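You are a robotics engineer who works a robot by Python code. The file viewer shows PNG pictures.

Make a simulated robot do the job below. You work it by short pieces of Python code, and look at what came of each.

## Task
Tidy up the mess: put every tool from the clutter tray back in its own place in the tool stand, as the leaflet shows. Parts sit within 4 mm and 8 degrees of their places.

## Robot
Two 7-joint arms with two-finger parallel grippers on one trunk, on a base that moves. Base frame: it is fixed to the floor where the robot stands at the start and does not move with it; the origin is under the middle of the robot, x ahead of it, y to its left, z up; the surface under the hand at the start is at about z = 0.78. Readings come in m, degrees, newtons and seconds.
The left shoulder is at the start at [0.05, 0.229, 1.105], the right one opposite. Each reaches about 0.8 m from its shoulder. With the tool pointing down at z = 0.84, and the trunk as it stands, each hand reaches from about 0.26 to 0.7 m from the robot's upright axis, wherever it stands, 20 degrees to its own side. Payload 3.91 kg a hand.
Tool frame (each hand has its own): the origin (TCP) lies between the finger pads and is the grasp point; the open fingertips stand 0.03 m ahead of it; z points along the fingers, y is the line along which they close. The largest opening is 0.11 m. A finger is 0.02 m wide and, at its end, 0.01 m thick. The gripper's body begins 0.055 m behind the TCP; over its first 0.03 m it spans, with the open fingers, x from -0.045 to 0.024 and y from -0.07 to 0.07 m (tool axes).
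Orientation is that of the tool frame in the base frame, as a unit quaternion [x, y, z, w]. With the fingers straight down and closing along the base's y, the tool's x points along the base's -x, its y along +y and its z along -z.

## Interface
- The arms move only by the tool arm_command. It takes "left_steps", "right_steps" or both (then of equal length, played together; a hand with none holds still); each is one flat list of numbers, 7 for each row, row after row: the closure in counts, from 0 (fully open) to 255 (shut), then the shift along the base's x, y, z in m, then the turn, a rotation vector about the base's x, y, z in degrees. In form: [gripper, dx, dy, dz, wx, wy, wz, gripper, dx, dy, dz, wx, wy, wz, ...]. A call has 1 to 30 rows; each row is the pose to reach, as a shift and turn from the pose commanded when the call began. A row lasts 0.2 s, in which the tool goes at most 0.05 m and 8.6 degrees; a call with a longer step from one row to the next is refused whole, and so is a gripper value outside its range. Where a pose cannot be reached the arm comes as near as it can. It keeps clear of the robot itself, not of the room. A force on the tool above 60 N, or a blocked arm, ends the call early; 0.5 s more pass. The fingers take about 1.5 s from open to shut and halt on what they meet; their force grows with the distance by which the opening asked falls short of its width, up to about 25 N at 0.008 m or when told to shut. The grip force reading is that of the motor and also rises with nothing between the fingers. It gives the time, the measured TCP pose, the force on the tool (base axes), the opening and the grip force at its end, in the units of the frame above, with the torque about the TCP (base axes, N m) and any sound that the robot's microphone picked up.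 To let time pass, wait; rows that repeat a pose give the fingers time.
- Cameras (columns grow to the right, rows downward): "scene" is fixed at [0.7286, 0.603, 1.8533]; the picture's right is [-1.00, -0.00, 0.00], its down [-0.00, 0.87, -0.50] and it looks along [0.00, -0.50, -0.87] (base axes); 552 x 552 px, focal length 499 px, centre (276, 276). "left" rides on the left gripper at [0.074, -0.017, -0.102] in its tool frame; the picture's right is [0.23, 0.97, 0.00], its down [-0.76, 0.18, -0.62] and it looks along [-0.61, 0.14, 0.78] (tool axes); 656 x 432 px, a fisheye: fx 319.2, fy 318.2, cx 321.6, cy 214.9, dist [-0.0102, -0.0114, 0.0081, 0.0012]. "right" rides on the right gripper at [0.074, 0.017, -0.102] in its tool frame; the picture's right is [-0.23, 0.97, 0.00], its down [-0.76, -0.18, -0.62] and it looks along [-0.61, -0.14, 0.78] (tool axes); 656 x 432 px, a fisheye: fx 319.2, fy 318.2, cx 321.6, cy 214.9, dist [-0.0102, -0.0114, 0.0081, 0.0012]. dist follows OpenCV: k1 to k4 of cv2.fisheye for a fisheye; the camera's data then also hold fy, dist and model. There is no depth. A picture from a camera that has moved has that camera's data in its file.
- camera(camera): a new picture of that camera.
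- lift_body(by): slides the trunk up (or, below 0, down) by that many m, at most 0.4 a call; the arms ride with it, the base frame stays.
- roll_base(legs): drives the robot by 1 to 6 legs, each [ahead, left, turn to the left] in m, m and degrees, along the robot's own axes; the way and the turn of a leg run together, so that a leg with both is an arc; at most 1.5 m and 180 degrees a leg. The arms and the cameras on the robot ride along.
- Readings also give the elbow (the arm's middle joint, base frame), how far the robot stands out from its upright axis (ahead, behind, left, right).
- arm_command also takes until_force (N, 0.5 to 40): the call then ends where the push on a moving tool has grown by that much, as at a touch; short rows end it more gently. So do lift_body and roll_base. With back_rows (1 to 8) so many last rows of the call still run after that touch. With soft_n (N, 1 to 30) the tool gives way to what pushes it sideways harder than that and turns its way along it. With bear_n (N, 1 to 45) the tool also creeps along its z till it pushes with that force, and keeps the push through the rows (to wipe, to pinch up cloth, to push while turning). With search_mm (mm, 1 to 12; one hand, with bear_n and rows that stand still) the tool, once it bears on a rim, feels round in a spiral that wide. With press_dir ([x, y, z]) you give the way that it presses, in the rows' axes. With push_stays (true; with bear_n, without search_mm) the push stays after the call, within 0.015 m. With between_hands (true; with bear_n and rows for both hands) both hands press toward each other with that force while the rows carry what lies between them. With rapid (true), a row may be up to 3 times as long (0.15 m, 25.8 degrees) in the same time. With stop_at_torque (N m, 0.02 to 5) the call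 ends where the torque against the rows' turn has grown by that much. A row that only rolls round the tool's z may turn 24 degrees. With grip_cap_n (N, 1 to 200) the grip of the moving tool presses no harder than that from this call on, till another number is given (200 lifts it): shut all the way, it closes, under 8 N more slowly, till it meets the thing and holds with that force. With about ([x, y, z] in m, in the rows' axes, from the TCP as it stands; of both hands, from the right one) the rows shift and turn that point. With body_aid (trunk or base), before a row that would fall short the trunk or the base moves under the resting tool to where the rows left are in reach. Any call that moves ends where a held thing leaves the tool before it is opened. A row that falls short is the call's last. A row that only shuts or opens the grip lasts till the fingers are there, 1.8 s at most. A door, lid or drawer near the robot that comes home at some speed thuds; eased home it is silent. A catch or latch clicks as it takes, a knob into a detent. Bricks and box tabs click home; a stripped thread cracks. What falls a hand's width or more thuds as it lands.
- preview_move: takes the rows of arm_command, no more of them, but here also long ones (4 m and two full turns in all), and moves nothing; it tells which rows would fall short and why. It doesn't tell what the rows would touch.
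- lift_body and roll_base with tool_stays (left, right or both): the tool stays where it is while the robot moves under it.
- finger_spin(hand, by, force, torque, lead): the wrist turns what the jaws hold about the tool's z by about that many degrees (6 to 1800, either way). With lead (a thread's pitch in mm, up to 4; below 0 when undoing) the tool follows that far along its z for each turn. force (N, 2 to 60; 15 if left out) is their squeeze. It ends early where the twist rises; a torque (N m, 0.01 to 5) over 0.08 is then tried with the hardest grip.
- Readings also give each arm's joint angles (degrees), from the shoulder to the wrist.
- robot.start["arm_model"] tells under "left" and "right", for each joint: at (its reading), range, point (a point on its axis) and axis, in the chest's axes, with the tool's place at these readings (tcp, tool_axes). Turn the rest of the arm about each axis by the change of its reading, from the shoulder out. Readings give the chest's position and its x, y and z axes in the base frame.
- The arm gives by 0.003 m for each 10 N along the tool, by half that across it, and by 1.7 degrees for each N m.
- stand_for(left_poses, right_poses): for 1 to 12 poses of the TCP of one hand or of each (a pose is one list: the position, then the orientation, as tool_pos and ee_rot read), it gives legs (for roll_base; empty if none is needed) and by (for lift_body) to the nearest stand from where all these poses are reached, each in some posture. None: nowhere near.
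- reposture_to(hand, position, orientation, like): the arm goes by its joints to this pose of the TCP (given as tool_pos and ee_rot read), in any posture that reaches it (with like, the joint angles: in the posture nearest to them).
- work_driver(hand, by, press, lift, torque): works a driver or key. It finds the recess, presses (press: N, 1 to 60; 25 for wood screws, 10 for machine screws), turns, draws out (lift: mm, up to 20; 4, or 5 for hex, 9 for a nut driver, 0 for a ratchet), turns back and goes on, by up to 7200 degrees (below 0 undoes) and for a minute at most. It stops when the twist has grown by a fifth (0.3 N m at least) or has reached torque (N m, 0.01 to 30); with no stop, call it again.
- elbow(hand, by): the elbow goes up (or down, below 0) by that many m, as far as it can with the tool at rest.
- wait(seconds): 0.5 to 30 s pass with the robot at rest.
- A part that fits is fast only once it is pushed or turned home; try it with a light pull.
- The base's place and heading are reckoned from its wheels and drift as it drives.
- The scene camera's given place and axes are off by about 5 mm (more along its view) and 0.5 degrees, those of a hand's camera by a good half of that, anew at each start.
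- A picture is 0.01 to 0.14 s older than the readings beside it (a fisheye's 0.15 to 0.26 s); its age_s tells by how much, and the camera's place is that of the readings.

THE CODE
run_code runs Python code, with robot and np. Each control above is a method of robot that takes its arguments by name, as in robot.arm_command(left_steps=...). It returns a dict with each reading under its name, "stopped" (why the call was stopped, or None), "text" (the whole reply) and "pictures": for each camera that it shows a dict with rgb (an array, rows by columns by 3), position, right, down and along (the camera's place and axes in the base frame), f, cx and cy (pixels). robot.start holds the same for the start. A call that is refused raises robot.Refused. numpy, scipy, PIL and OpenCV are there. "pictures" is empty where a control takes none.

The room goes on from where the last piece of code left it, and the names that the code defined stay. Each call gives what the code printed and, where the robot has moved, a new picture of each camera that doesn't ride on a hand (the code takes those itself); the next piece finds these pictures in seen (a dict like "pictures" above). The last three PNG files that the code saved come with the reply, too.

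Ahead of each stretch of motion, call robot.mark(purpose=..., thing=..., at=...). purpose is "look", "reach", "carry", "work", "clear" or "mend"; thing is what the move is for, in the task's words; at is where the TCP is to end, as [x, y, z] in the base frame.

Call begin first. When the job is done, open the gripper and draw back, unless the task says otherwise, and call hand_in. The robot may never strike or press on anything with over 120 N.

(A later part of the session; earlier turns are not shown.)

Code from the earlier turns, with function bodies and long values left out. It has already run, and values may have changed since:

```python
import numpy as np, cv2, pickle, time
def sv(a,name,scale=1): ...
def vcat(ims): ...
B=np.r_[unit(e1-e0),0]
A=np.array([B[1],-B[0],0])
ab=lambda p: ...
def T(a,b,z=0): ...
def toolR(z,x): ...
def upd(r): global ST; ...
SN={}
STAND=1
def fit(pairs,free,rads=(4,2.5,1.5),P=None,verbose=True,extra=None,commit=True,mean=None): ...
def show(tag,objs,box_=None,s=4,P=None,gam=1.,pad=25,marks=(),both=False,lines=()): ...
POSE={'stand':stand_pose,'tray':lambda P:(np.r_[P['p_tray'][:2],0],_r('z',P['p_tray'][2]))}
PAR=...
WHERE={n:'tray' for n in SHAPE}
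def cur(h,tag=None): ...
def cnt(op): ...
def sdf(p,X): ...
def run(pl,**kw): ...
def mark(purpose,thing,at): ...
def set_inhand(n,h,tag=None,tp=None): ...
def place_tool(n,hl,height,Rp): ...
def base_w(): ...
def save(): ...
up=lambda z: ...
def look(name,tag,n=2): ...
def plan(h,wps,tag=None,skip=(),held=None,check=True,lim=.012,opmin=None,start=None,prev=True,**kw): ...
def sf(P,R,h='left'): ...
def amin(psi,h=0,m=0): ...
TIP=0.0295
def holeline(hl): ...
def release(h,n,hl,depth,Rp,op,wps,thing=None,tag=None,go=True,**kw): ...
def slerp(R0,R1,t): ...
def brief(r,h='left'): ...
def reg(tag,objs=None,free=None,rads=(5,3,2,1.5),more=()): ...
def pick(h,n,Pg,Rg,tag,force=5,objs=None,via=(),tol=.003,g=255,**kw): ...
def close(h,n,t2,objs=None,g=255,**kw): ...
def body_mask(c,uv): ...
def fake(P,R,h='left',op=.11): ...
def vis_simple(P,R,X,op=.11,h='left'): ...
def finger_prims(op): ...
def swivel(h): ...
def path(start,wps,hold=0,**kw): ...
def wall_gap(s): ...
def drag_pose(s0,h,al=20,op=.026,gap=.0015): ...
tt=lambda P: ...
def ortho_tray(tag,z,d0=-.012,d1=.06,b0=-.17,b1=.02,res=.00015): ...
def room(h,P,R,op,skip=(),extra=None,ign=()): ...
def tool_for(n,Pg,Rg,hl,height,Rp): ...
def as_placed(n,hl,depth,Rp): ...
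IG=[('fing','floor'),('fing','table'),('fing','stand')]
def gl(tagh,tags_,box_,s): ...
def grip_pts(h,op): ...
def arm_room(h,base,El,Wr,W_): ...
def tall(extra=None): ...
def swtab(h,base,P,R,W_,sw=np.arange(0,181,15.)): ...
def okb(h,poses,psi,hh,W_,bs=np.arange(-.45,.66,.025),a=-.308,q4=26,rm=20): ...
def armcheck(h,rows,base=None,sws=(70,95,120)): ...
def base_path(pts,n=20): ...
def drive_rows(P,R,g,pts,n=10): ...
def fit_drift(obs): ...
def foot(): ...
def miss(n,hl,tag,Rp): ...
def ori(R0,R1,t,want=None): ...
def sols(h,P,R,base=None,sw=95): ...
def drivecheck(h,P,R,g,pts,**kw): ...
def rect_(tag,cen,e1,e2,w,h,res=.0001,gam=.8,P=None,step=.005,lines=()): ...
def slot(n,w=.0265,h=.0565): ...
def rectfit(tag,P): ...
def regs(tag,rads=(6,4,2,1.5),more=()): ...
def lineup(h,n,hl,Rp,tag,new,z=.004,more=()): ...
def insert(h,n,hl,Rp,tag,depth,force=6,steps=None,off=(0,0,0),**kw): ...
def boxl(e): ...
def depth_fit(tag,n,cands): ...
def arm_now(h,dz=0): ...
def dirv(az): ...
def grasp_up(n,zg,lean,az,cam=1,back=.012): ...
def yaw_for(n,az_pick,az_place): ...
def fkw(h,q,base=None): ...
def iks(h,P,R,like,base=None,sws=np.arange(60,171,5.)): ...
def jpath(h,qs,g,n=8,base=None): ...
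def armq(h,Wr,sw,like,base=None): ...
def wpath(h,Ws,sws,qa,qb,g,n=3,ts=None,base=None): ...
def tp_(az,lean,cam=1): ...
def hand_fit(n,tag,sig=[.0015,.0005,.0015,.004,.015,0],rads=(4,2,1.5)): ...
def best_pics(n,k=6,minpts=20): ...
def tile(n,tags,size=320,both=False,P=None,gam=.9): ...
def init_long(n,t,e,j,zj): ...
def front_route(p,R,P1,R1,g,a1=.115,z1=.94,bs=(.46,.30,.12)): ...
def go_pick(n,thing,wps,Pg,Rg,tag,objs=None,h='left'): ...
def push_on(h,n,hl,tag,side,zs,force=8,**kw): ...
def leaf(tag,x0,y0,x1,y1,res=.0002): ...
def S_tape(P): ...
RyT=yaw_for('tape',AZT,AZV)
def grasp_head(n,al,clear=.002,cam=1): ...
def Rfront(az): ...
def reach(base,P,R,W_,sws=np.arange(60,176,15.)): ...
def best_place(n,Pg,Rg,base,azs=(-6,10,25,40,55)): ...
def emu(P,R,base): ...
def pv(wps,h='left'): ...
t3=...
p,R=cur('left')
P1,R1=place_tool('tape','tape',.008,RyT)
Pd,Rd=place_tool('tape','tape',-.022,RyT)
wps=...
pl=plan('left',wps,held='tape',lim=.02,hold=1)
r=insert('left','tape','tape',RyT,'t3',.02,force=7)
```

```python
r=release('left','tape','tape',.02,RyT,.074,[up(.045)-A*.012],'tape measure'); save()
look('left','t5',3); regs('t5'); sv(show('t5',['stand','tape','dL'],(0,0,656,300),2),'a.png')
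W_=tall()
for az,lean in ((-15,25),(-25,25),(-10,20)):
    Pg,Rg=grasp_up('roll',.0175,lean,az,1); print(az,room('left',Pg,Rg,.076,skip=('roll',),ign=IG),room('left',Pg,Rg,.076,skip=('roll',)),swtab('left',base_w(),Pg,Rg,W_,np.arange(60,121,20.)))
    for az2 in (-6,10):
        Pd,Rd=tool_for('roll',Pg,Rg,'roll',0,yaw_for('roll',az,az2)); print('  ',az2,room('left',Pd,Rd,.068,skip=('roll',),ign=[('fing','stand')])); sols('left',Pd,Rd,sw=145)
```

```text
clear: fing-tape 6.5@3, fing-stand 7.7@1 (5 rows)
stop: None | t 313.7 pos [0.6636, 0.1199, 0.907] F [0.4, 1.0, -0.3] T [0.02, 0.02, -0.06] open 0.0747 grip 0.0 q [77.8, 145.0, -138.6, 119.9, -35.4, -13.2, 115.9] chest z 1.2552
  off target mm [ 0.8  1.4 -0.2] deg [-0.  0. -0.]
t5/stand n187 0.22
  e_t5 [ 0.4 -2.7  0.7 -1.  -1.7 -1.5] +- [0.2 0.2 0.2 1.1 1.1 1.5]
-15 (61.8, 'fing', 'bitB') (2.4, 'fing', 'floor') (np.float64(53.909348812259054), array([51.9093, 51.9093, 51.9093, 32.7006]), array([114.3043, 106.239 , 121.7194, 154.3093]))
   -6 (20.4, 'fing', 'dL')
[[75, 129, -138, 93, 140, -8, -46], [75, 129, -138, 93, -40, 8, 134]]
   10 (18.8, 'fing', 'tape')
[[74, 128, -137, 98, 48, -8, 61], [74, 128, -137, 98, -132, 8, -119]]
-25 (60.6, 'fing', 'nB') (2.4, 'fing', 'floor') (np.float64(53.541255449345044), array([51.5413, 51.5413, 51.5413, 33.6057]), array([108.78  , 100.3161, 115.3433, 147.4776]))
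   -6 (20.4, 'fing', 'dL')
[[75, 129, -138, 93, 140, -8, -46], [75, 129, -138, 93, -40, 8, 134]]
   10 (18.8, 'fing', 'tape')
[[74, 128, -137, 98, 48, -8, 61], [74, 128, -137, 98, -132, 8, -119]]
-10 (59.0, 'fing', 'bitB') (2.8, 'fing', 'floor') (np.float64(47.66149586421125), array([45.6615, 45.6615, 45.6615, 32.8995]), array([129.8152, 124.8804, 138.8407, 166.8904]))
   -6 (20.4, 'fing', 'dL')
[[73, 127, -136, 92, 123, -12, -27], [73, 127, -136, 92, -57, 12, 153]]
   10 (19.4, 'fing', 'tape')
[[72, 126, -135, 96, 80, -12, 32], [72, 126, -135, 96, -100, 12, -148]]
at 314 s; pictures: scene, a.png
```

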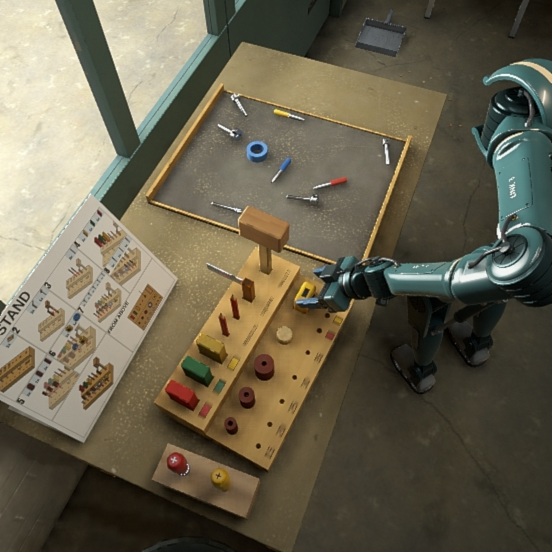

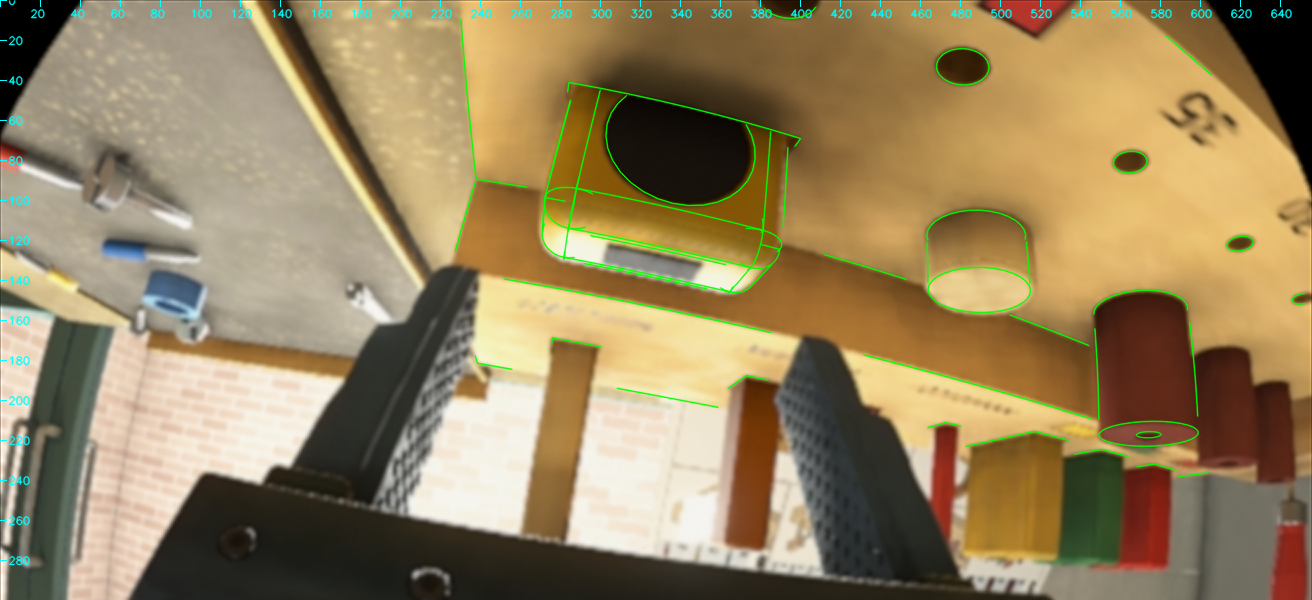

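```python
AZ=-18; Pg,Rg=grasp_up('roll',.019,24,AZ,1); g=cnt(.076); p,R=cur('left'); Ry=yaw_for('roll',AZ,-4)
wps=[(T(.13,.20,.915),ori(R,Rg,.35),g),(T(.26,.04,.905),ori(R,Rg,.75),g),(Pg+up(.06)-A*.03,Rg,g),(Pg+up(.028),Rg,g,.7)]
pl=plan('left',wps+[(Pg,Rg,g)],lim=.04); armcheck('left',pl['rows'],sws=(60,80,100,130))
Pd,Rd=tool_for('roll',Pg,Rg,'roll',0,Ry)
pv(wps+[(Pg,Rg),(T(.26,.04,.905),Rg),(T(.11,.25,.92),Rd),(Pd+up(.05),Rd),(Pd,Rd)])
```

```text
clear: fing-floor 4.0@18, fing-roll 8.4@16, fing-table 12.1@18, fing-tape 15.5@2 (18 rows)
every row is in reach
arm room by swivel (60, 80, 100, 130) [ 68.  58.  96. 135.] rows [13 13 12  8] swivel now 136
every row is in reach
at 314 s; pictures: scene
```

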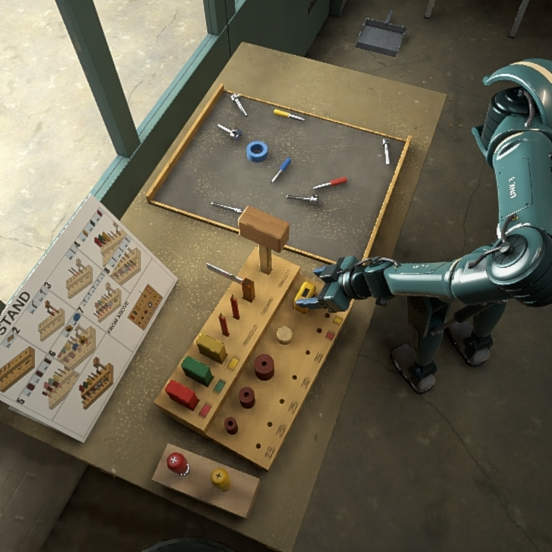

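```python
ok=go_pick('roll','tape roll',wps,Pg,Rg,'o1',objs=['tray','roll','bitB'])
if ok:
    t3=pick('left','roll',Pg,Rg,'o1',objs=['tray','roll','bitB'],tol=.004)
    if t3:
        WHERE['roll']='tray'; set_inhand('roll','left','o1d'); hand_fit('roll',t3,sig=[.001,.0005,.001,.003,.008,0]); sv(show(t3,['roll'],(200,60,460,260),2.4,both=True),'b.png')
        p,R=cur('left'); P1,R1=place_tool('roll','roll',.027,Ry)
        wps=[(p+up(.05)-A*.01,R,255,.8),(T(.25,.06,.91),ori(R,R1,.3),255),(T(.11,.22,.925),ori(R,R1,.7),255),(T(.105,.34,.925),ori(R,R1,.95),255),(P1+up(.03)-A*.015-B*.005,R1,255),(P1,R1,255,.5)]
        pl=plan('left',wps+[place_tool('roll','roll',0,Ry)+(255,)],held='roll',lim=.04); armcheck('left',pl['rows'],sws=(60,80,110))
```

```text
stop: None | t 318.2 pos [0.8125, -0.3641, 0.8546] F [0.1, -0.6, 0.5] T [0.02, 0.01, 0.02] open 0.0756 grip 0.1 q [68.9, 52.1, -101.4, 59.2, 73.7, -40.2, 45.3] chest z 1.257
  off target mm [-0.1  1.8  2. ] deg [-0.15  0.1  -0.07]
swivel 109
o1/tray n34 0.41; o1/roll n57 0.30; o1/bitB n47 0.26
  e_o1 [-0.9 -4.  -1.1  0.2 -1.8 -0.1] +- [0.2 0.2 0.3 1.5 1.3 1. ]
hand - grasp [-1.2 -2.1 29. ]
o1/roll n57 0.38
  p_roll [ 801.6 -389.5    0. ] +- [ 0.1  0.1 10. ]
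clear: fing-floor 4.0@4, fing-roll 7.7@2 (4 rows)
stop: None | t 319.9 pos [0.8143, -0.3627, 0.8231] F [1.0, 0.0, 0.8] T [-0.01, 0.0, 0.01] open 0.0756 grip 0.0 q [65.0, 48.4, -100.5, 52.4, 75.7, -37.4, 42.2] chest z 1.257
  off target mm [ 1.7  3.2 -1.5] deg [ 0.33  0.05 -0.09]
o1d/tray n23 0.22; o1d/roll n59 0.45; o1d/bitB n23 0.26
  e_o1d [-0.4 -3.   1.6  0.8 -1.6 -1.5] +- [0.2 0.2 0.2 1.7 1.3 1. ]
left to go mm [-1.1 -0.2 -0.5]
part shift [ 0. -0.  0.]
stop: None | t 321.2 pos [0.8139, -0.3623, 0.8231] F [0.6, -0.4, -0.2] T [0.02, -0.01, 0.0] open 0.0562 grip 25.2 q [65.0, 48.6, -100.5, 52.7, 75.4, -37.4, 42.5] chest z 1.257
o1dg/tray n21 0.17; o1dg/bitB n23 0.16
  e_o1dg [-0.4 -3.   1.   0.3 -0.6 -1.2] +- [0.4 0.5 0.4 1.7 1.7 1.7]
in hand [0.0077 0.     0.0347]
o1dg/roll n44 0.51
  h_roll [ 0.   0.2 -1.8 -0.4 -2.9  0. ] +- [0.3 0.2 0.5 2.8 5.1 0. ]
clear: held-stand -0.0@23, fing-stand 2.6@23, held-floor 2.9@1, fing-floor 5.7@1, held-table 11.0@1, fing-table 13.8@1, held-tape 23.6@18, fing-tape 26.3@19, fing-dL 26.7@23 (23 rows)
every row is in reach
arm room by swivel (60, 80, 110) [ 69.  58. 119.] rows [5 5 8] swivel now 110
at 321 s; pictures: scene, a.png, b.png
```

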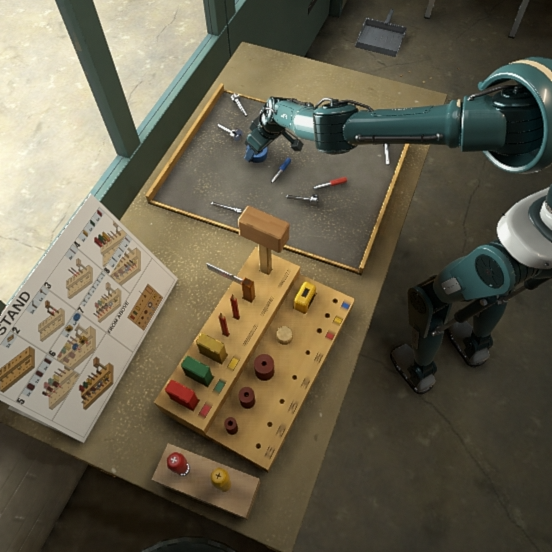

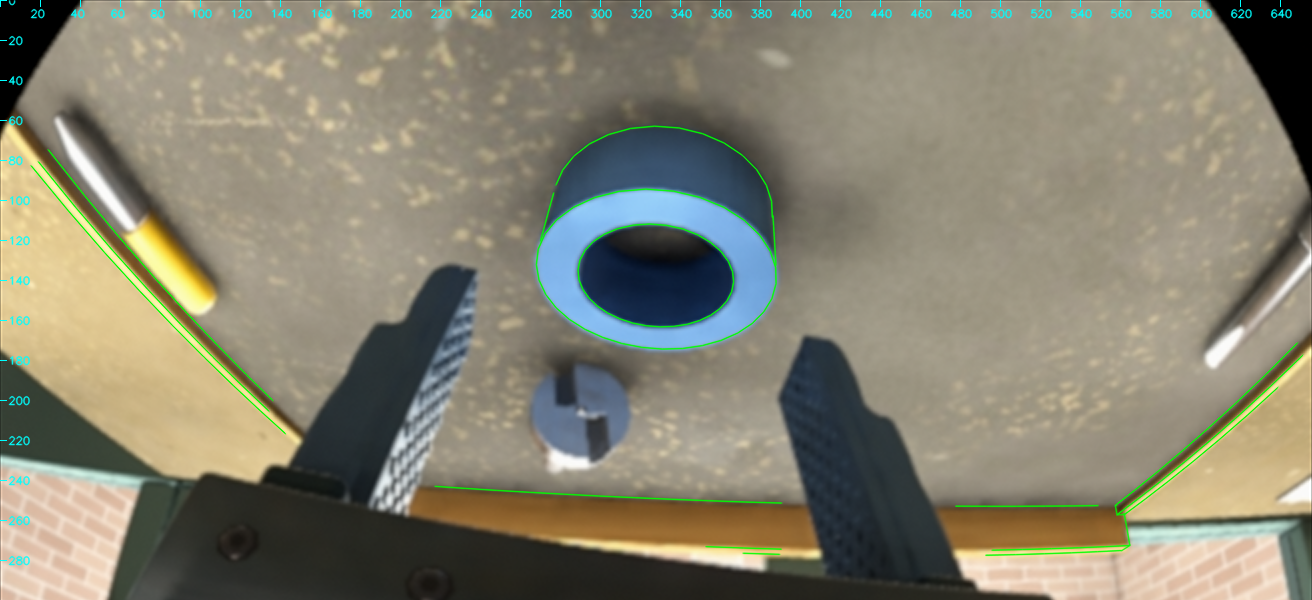

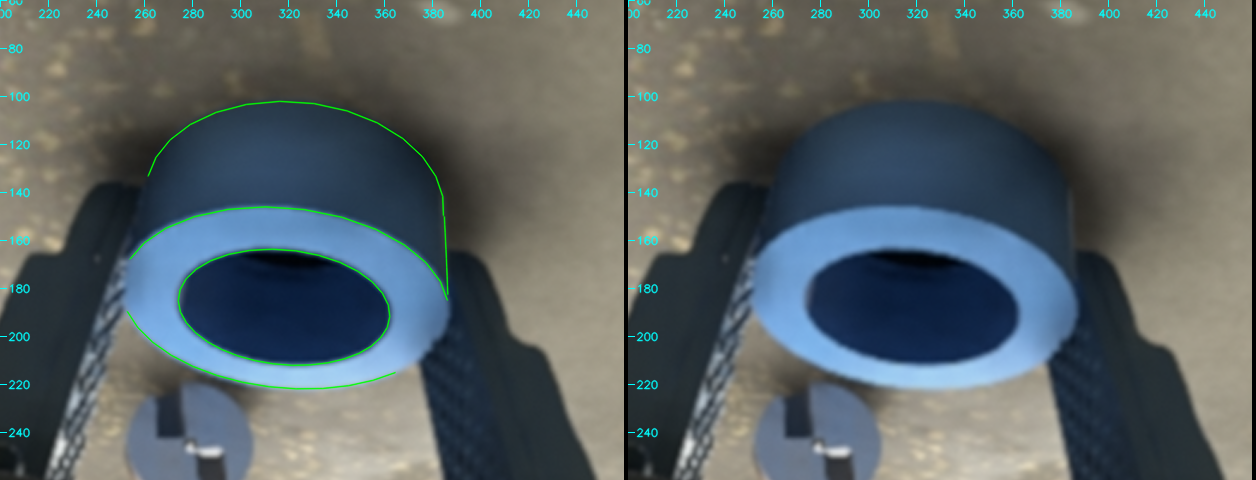

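```python
def rebase(dx,dy):
    PAR['D%d'%STAND][:2]+=[dx,dy]
    for t,c in SN.items():
        if c.get('stand')==STAND and c['name']!='scene':
            PAR['e_'+t]=PAR.get('e_'+t,np.zeros(6)).copy(); PAR['e_'+t][:2]-=[dx,dy]
rebase(.0003,-.0026); p,R=cur('left'); wps[0]=(p+up(.05)-A*.01,R,255,.8)
pl=plan('left',wps,held='roll',lim=.02,hold=1); mark('carry','tape roll',place_tool('roll','roll',0,Ry)[0])
r=run(pl); print(swivel('left')); upd(robot.wait(seconds=.5)); look('left','o2',4); regs('o2',rads=(8,5,3,2,1.5)); P2=fit([('o2','roll')],{'h_roll':[.001,.0005,.001,.004,.01,0]},rads=(3,2),commit=False); dd=miss('roll','roll','o2',Ry)
sv(show('o2',['stand','roll','tape','dL'],(0,0,656,300),2),'a.png')
```

```text
clear: held-floor 2.9@1, fing-floor 5.7@1, held-table 11.0@1, held-stand 12.9@22, fing-table 13.8@1, fing-stand 15.4@22 (23 rows)
every row is in reach
stop: None | t 326.2 pos [0.7263, 0.2024, 0.8865] F [0.2, 0.0, -0.5] T [0.0, -0.02, -0.03] open 0.0562 grip 24.8 q [56.9, 124.4, -130.5, 96.9, 24.2, 6.5, 80.9] chest z 1.2539
  off target mm [ 0.2 -1.  -0.3] deg [-0.21  0.12  0.08]
157.41643603889358
o2/stand n156 0.18
  e_o2 [ 0.2 -0.6  0.5  1.1 -2.9 -0.7] +- [0.2 0.2 0.1 0.7 1.3 1. ]
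o2/roll n45 0.33
  h_roll [ 0.3  0.  -2.1 -0.9 -2.5  0. ] +- [0.2 0.1 0.4 3.6 5.1 0. ]
foot - hole (u,v,z) mm [ 1.74  1.4  27.51] turn deg [ 0.23 -0.17  0.04]
at 327 s; pictures: scene, a.png
```

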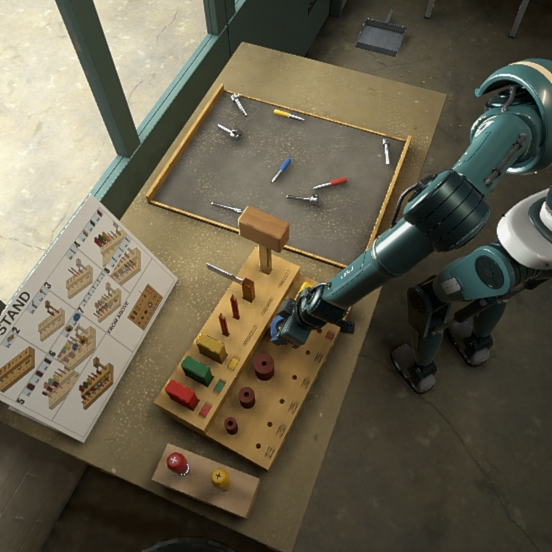

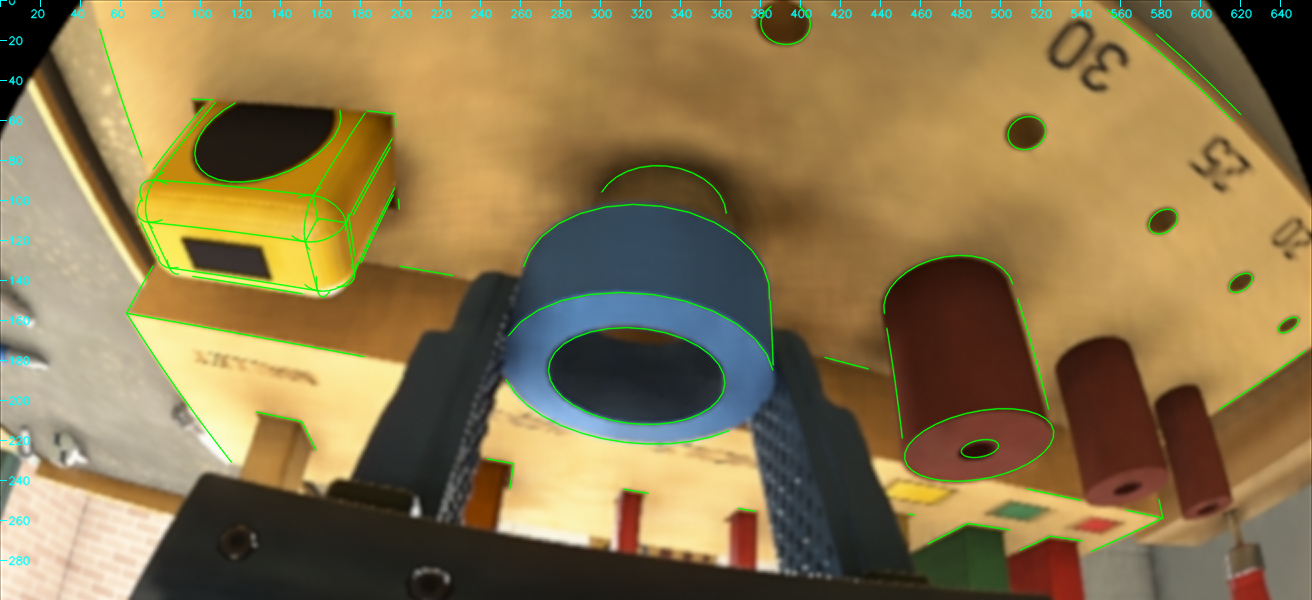

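```python
r=insert('left','roll','roll',Ry,'o2',0,force=6,steps=[.0245,.022,.0195,.016,.012,.008,.004,.002,0,-.002,-.0035])
if r['foot']<.003:
    r=release('left','roll','roll',0,Ry,.068,[up(.04)-A*.008],'tape roll'); save()
look('left','o3',3); regs('o3'); sv(show('o3',['stand','roll','tape','dL'],(0,0,656,300),2),'a.png')
```

```text
clear: fing-stand -0.9@5 (5 rows)
stop: stopped in row 11 (left hand): the force on the tool changed by as much as was asked; the  | t 329.5 pos [0.726, 0.2046, 0.8607] F [-0.6, -0.3, 1.6] T [-0.02, 0.04, 0.02] open 0.0562 grip 24.5 q [64.8, 122.5, -137.2, 93.4, 24.1, 5.2, 79.0] chest z 1.2539
  off target mm [-0.   1.2  4.4] deg [ 0.16  0.04 -0.07]
foot height mm 0.9
clear: fing-stand 3.4@1, fing-roll 4.3@1 (5 rows)
stop: None | t 331.1 pos [0.7173, 0.2071, 0.8992] F [0.2, 0.5, 0.0] T [0.04, 0.01, 0.01] open 0.068 grip 0.1 q [54.2, 126.7, -128.7, 99.3, 24.5, 6.5, 80.0] chest z 1.2539
  off target mm [-1.2 -0.3 -1.5] deg [-0.02  0.    0.11]
o3/stand n172 0.17
  e_o3 [ 1.1 -0.2  0.   1.9 -2.6  0.5] +- [0.2 0.2 0.1 0.8 1.3 0.9]
at 331 s; pictures: scene, a.png
```

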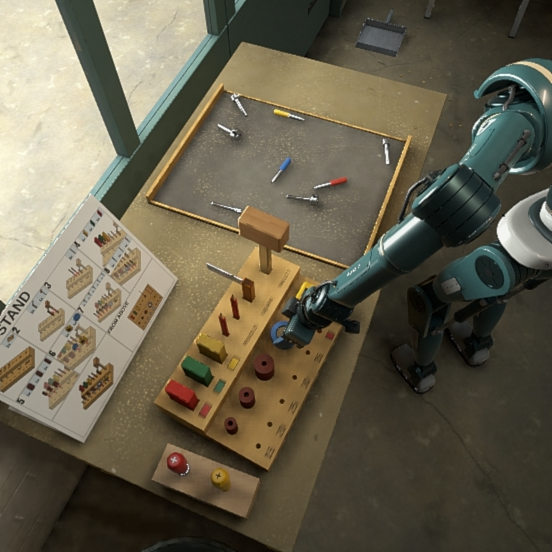

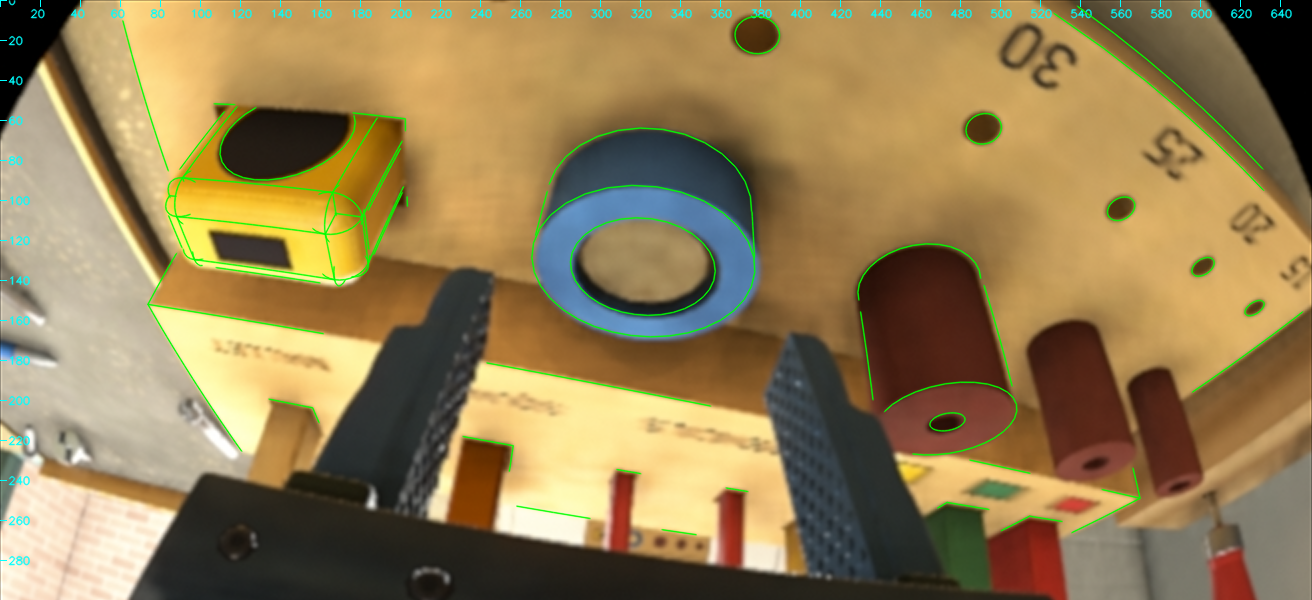

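```python
for n in ('bitB','bitC','nY','nR','nB','bitD','bitE','bitA'): print(n,best_pics(n,8,15))
sv(vcat([tile('bitC',['t2','t2d','r2','r1'],both=True),tile('nY',['o1','r2','y1','g1'],both=True)]),'a.png')
sv(vcat([tile('nR',['s1','y2','m1','g2'],both=True),tile('nB',['y2','y2d','m1','g1'],both=True)]),'b.png')
```

```text
bitB [(0.142, 'pf5'), (0.145, 'pf4'), (0.148, 'pf6'), (0.148, 'pf6g'), (0.149, 'pf3'), (0.174, 'pf2'), (0.2, 't2d'), (0.203, 't2dg')]
bitC [(0.318, 't2d'), (0.322, 't2dg'), (0.326, 't2'), (0.791, 'ma2'), (0.796, 't3'), (0.808, 't5'), (0.836, 'lf1'), (0.85, 'o2')]
nY [(0.23, 'o1d'), (0.23, 'o1dg'), (0.232, 'r2'), (0.241, 'o1'), (0.508, 'y1'), (0.573, 'sq6'), (0.591, 'g1'), (0.676, 'R1')]
nR [(0.231, 's1'), (0.298, 'y2d'), (0.298, 'y2dg'), (0.303, 'ma1'), (0.32, 'y2'), (0.447, 'g2'), (0.543, 'ma3'), (0.563, 'R1')]
nB [(0.205, 'y2dg'), (0.206, 'y2d'), (0.238, 'y2'), (0.287, 'sq4'), (0.287, 'sq5'), (0.3, 'sq2'), (0.303, 'sq3'), (0.313, 'sq1')]
bitD [(0.188, 'sq3'), (0.203, 's1dg'), (0.204, 's1d'), (0.223, 's1'), (0.413, 'R0'), (0.504, 'R1'), (0.563, 'R4'), (0.596, 'y1')]
bitE [(0.261, 's1dg'), (0.262, 's1d'), (0.277, 's1'), (0.289, 'pn1'), (0.299, 'ma1'), (0.341, 'sq3'), (0.361, 'g2d'), (0.361, 'g2dg')]
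bitA [(0.297, 'd1d'), (0.298, 'd1dg'), (0.311, 'd1'), (0.408, 'sq7'), (0.418, 'sq10'), (0.427, 'g1'), (0.442, 'ma3'), (0.45, 'ma1')]
at 331 s; pictures: a.png, b.png
```

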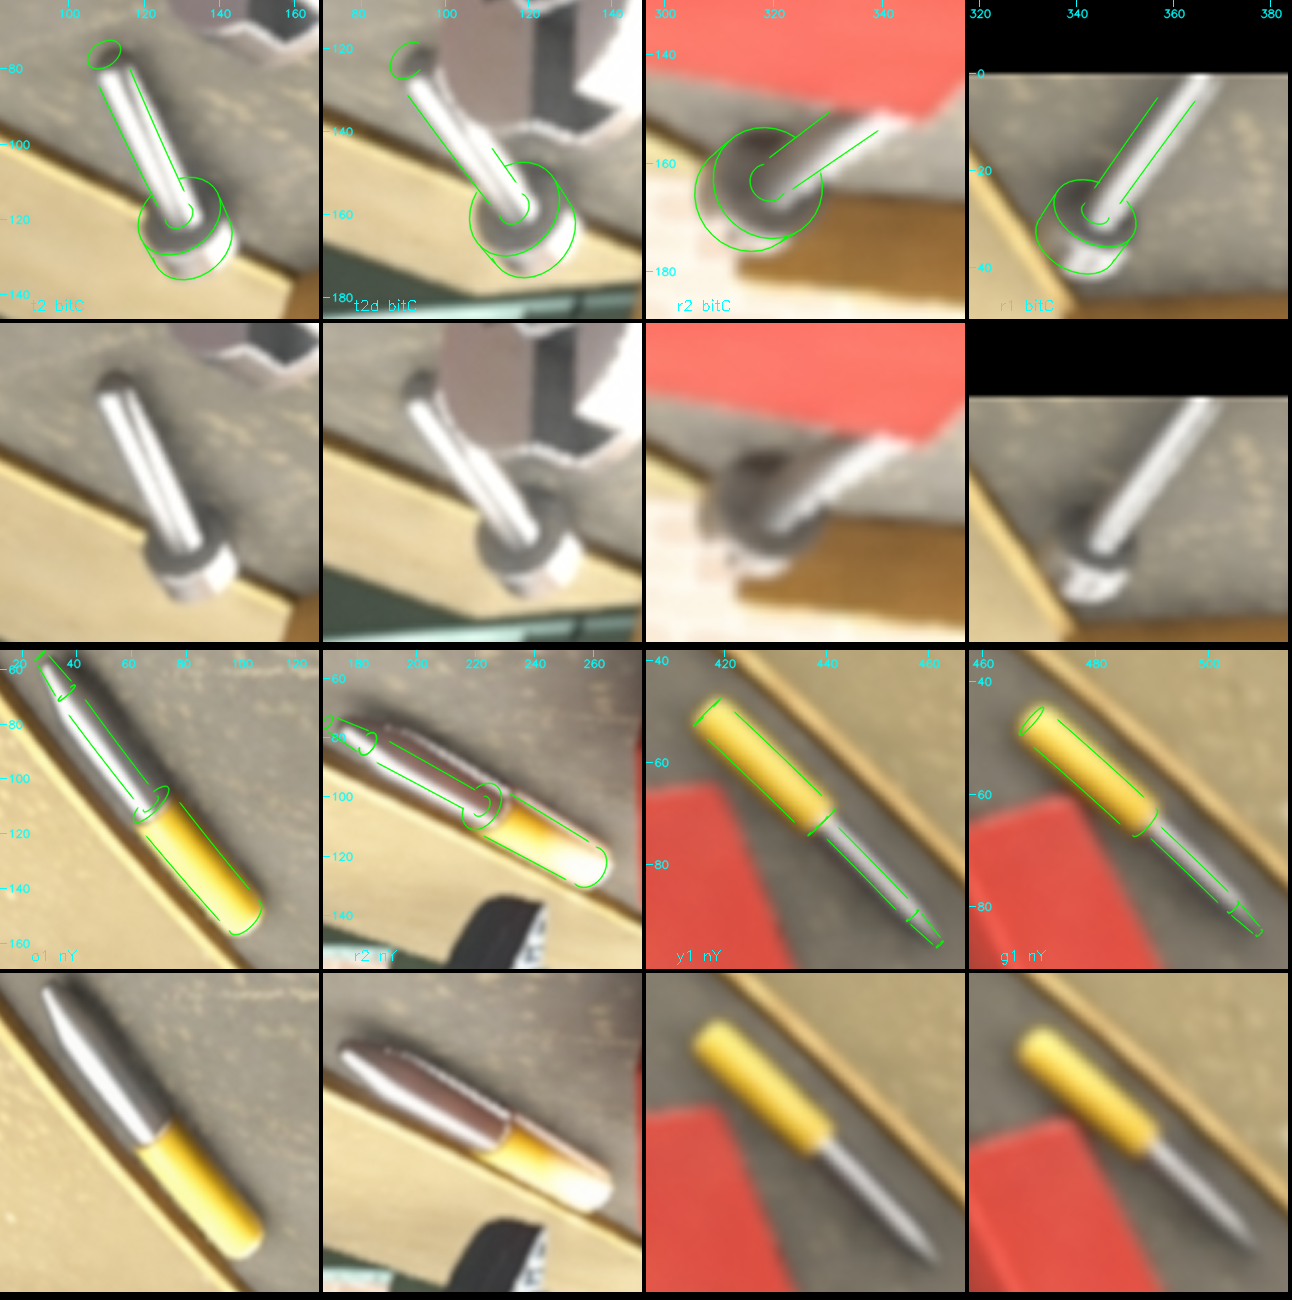

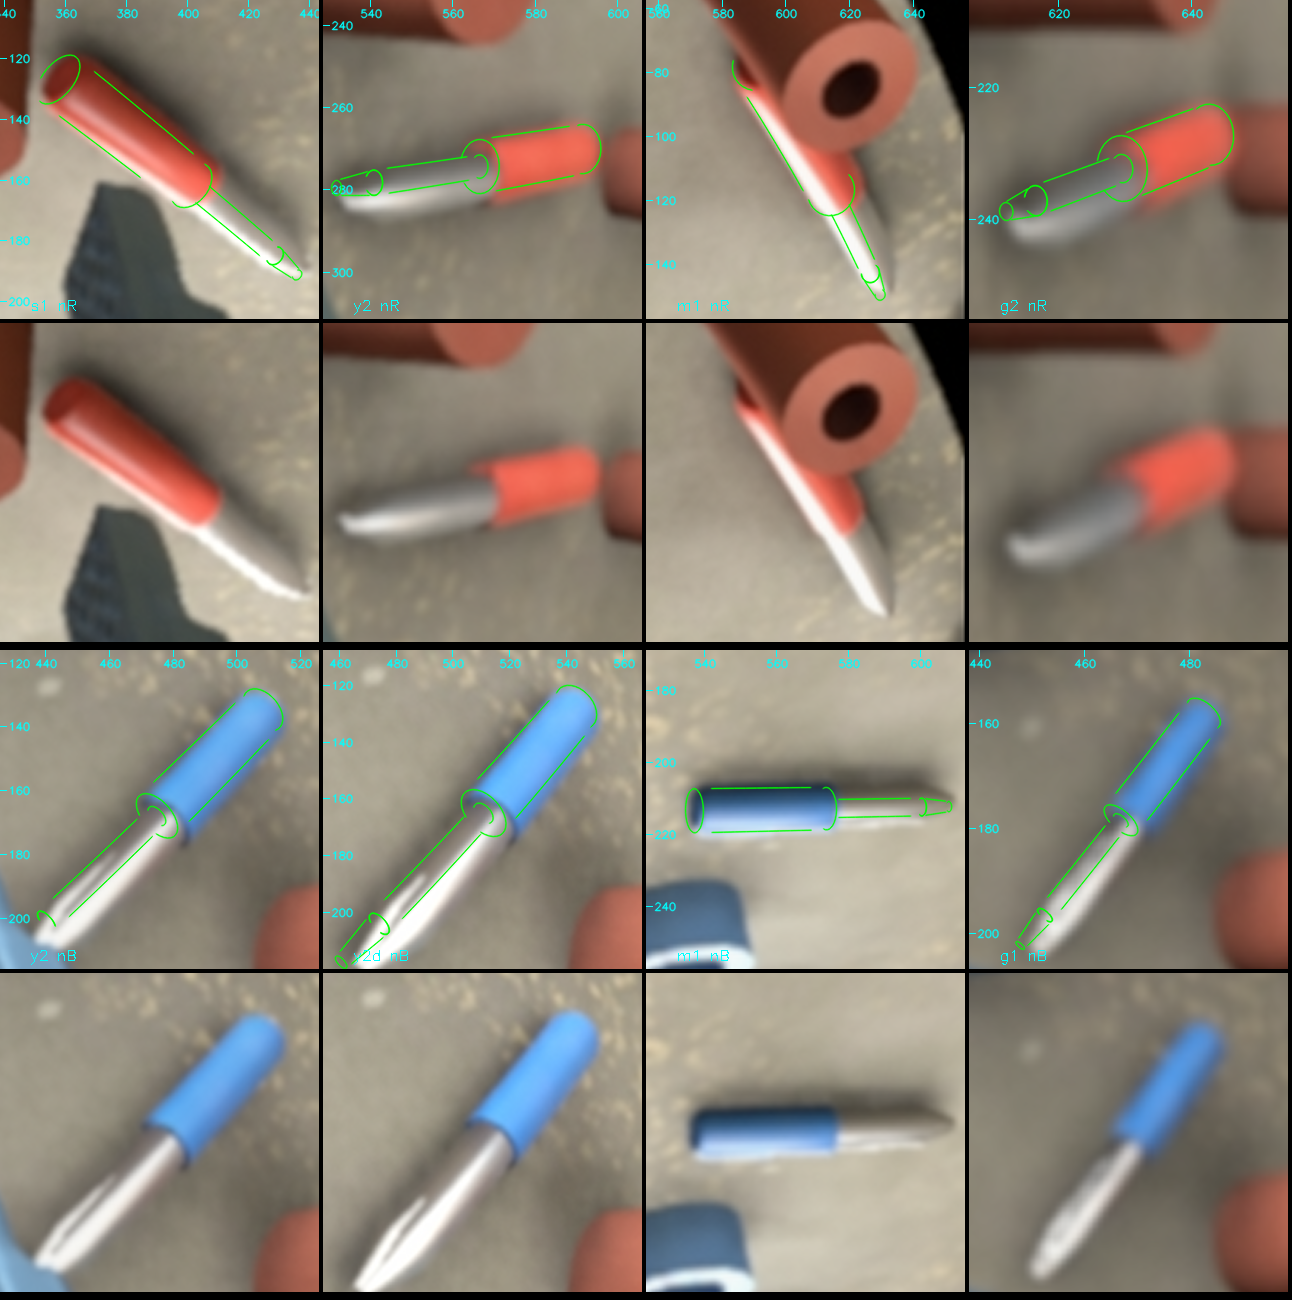

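```python
PAR['nail']=np.array([.018,.05,.098,.005,.0067])
NV={'nY':['o1','o1d','r2','y1','g1'],'nR':['s1','y2','y2d','g2','g1','ma1'],'nB':['y2','y2d','m1','g1','sq4','g2d']}
fr={'nail':[0,.002,.002,.0005,.0005]}
for n in NV: fr['p_'+n]=[.002,.002,.04]
P2=fit([(t,n) for n in NV for t in NV[n]],fr,rads=(5,3,2,1.5))
VW={'bitB':['pf5','pf2','t2','t2d','o1','g1'],'bitC':['t2','t2d','r2','r1'],'bitD':['sq3','R0','s1','s1d','m1','R1'],'bitE':['pn1','ma1','g2','s1','s1d','d1']}
P2=fit([(t,n) for n in VW for t in VW[n]],{'p_'+n:[.002,.002,.03] for n in VW},rads=(4,3,2,1.5))
sv(vcat([tile(n,NV[n][:4]) for n in NV]),'a.png'); sv(vcat([tile(n,VW[n][:4]) for n in VW]),'b.png')
```

```text
o1/nY n46 0.26; o1d/nY n50 0.25; r2/nY n56 0.80; y1/nY n54 0.50; g1/nY n63 0.44; s1/nR n55 0.83; y2/nR n49 0.61; y2d/nR n46 0.58; g2/nR n50 0.45; g1/nR n54 0.20; ma1/nR n48 0.65; y2/nB n51 0.22; y2d/nB n49 0.44; m1/nB n47 0.85; g1/nB n51 0.53; sq4/nB n36 0.65; g2d/nB n57 0.58
  nail [18.  50.8 97.6  3.9  6.3] +- [0.  0.9 0.9 0.1 0. ]
  p_nY [ 663.9 -521.6 -379.8] +- [0.9 0.4 5.7]
  p_nR [  647.8  -263.  -2804.8] +- [0.9 0.4 4.5]
  p_nB [  760.8  -281.5 -2107.2] +- [0.5 0.8 3.3]
pf5/bitB n60 0.42; pf2/bitB n58 0.62; t2/bitB n57 0.48; t2d/bitB n42 0.91; o1/bitB n47 0.66; g1/bitB n60 0.53; t2/bitC n69 0.22; t2d/bitC n66 0.43; r2/bitC n53 0.80; r1/bitC n47 0.70; sq3/bitD n41 0.84; R0/bitD n73 0.28; s1/bitD n59 0.54; s1d/bitD n58 0.57; m1/bitD n38 0.57; R1/bitD n76 0.41; pn1/bitE n61 0.68; ma1/bitE n58 1.02; g2/bitE n58 0.85; s1/bitE n51 0.48; s1d/bitE n54 0.45; d1/bitE n20 0.74
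  p_bitB [ 917.  -504.  2371.1] +- [0.1 0.1 2.5]
  p_bitC [  838.3  -537.8 -1101.7] +- [0.2 0.4 4.5]
  p_bitD [  436.3  -351.9 -1589.3] +- [0.1 0.1 2.5]
  p_bitE [ 718.  -236.5 2877.8] +- [0.2 0.2 3.1]
at 331 s; pictures: a.png, b.png
```

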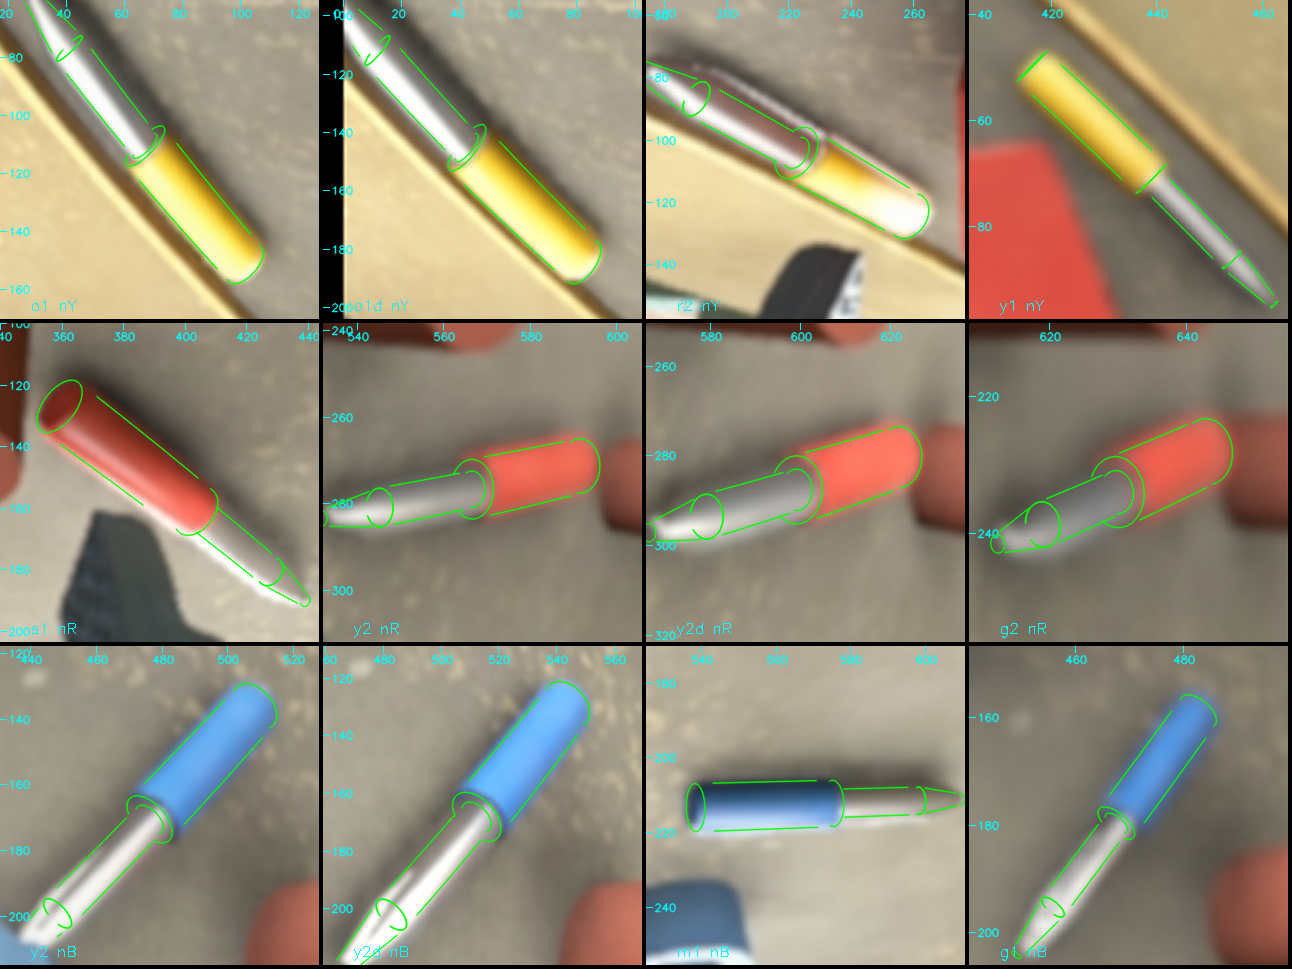

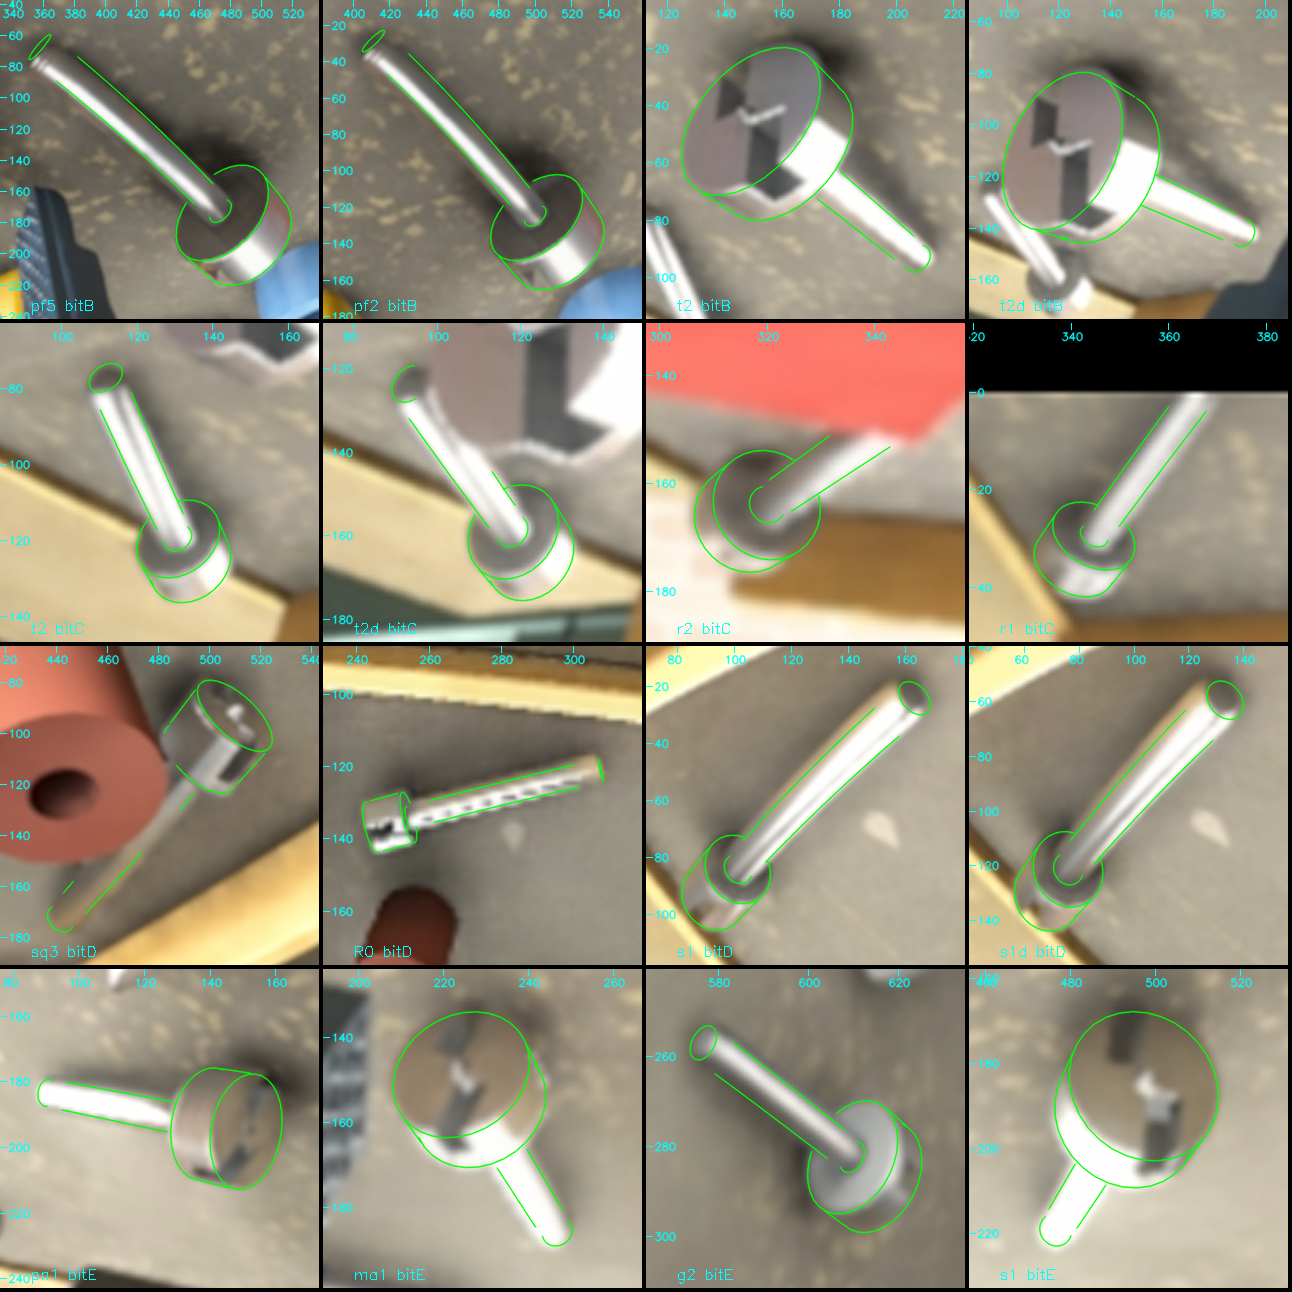

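```python
PAR['nail'][3]=.0047; PAR['nail'][4]=.0064
def grasp_head(n,al,back=.009,cam=1,minclear=.0015,s=.077):
    p,R=POSE[n](PAR); a=np.radians(al); Rt=R@toolR([-np.sin(a),0,-np.cos(a)],[cam,0,0]); P=p+R@[s,0,0]-Rt[:,2]*(TIP-back)
    low=min((P+Rt@[x,0,TIP])[2] for x in(-.01,.01))-PAR['zf'][0]
    if low<minclear: P=P-Rt[:,2]*(minclear-low)/-Rt[2,2]
    return P,Rt
Pg,Rg=grasp_head('bitB',39,.011); g=cnt(.052); W_=tall(); b0=base_w(); hp=.025; dz=b0[3]-hp
print(room('left',Pg,Rg,.052,skip=('bitB',)),room('left',Pg,Rg,.052,skip=('bitB',),ign=IG),swtab('left',b0[:3]+(hp,),Pg,Rg,W_,np.arange(60,141,20.)))
S2=(-.31,-.035,-19)
for az in (-6,10,25):
    Pd,Rd=tool_for('bitB',Pg,Rg,'b5',-.036,Rfront(az)); print(az,room('left',Pd,Rd,.046,skip=('bitB',)),reach(S2+(.15,),Pd,Rd,W_)); sols('left',Pd,Rd,S2+(.15,),135)
p,R=cur('left'); Pb=Pg+up(dz+.04); sols('left',Pb,Rg)
wps=[(T(.105,.34,.93),ori(R,Rg,.1),g),(T(.11,.20,.93),ori(R,Rg,.4),g),(T(.28,.04,.96),ori(R,Rg,.8),g),(Pb,Rg,g)]
pl=plan('left',wps,lim=.04); armcheck('left',pl['rows'],sws=(60,80,100,130))
```

```text
(3.6, 'fing', 'floor') (49.5, 'fing', 'bitC') (np.float64(39.382224908482044), array([37.3822, 37.3822, 37.3822, 27.6441,  4.5114]), array([143.8522, 134.9628, 137.6038, 153.1102, 173.4296]))
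-6 (26.3, 'fing', 'stand') 4
[[86, 118, -143, 102, -92, -16, -10], [86, 118, -143, 102, 88, 16, 170]]
10 (21.9, 'fing', 'roll') 4
[[86, 115, -144, 110, -43, -29, -46], [86, 115, -144, 110, 137, 29, 134]]
25 (15.6, 'fing', 'roll') 4
[[86, 110, -146, 115, -24, -46, -50], [86, 110, -146, 115, 156, 46, 130]]
[[79, 47, -90, 44, 81, -52, 21], [79, 47, -90, 44, -99, 52, -159]]
clear: fing-tape 18.3@2, fing-roll 20.6@1, fing-stand 28.8@2, fing-dL 29.3@1 (22 rows)
every row is in reach
arm room by swivel (60, 80, 100, 130) [ 56.  75. 130. 140.] rows [17 17 13  2] swivel now 158
at 331 s; pictures: scene
```

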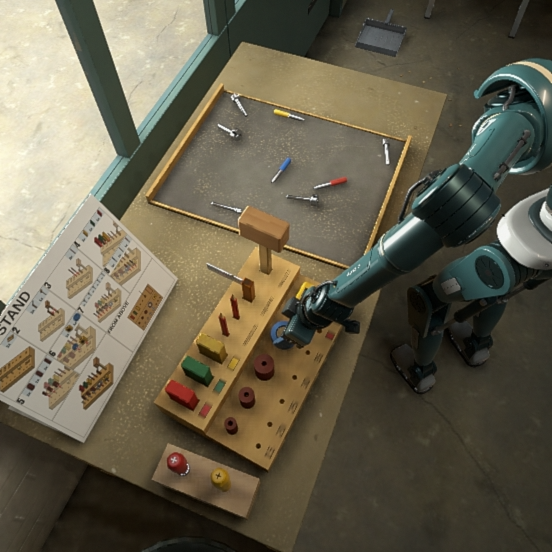

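```python
mark('reach','35 mm Forstner bit',Pg); r=run(pl); print(swivel('left'))
if not r['stopped']:
    p,R=cur('left'); r=upd(robot.lift_body(by=round(float(Pg[2]+.035-p[2]),4))); brief(r)
    look('left','bB1',3); reg('bB1',['tray','bitB','bitC'],free={'e_bB1':[.002,.002,.0015,.002,.002,.002]},rads=(6,4,3,2)); print(np.round((cur('left','bB1')[0]-Pg)*1e3,1))
    sv(show('bB1',['bitB','bitC','tray'],(0,0,656,300),2),'a.png'); sv(tile('bitB',['bB1'],size=500,both=True),'b.png')
```

```text
stop: None | t 336.0 pos [0.8745, -0.4219, 0.9905] F [1.0, 0.0, -0.7] T [0.03, 0.0, -0.01] open 0.053 grip 0.0 q [79.3, 47.2, -89.4, 44.0, 80.3, -53.0, 20.7] chest z 1.2516
  off target mm [1.  0.8 0.6] deg [ 0.29  0.08 -0.02]
94.12708395878339
stop: None | t 338.0 pos [0.8738, -0.4232, 0.8596] F [-0.1, 0.2, 0.1] T [0.04, -0.02, -0.01] open 0.053 grip 0.1 q [78.9, 46.9, -89.5, 43.7, 80.4, -52.4, 20.7] chest z 1.1259
bB1/tray n53 0.43; bB1/bitB n47 0.75; bB1/bitC n66 0.91
  e_bB1 [ 0.6 -0.8  0.7  0.4  0.1  0.2] +- [0.2 0.2 0.2 1.3 1.5 0.8]
[ 0.6 -1.2 36.6]
at 338 s; pictures: scene, a.png, b.png
```

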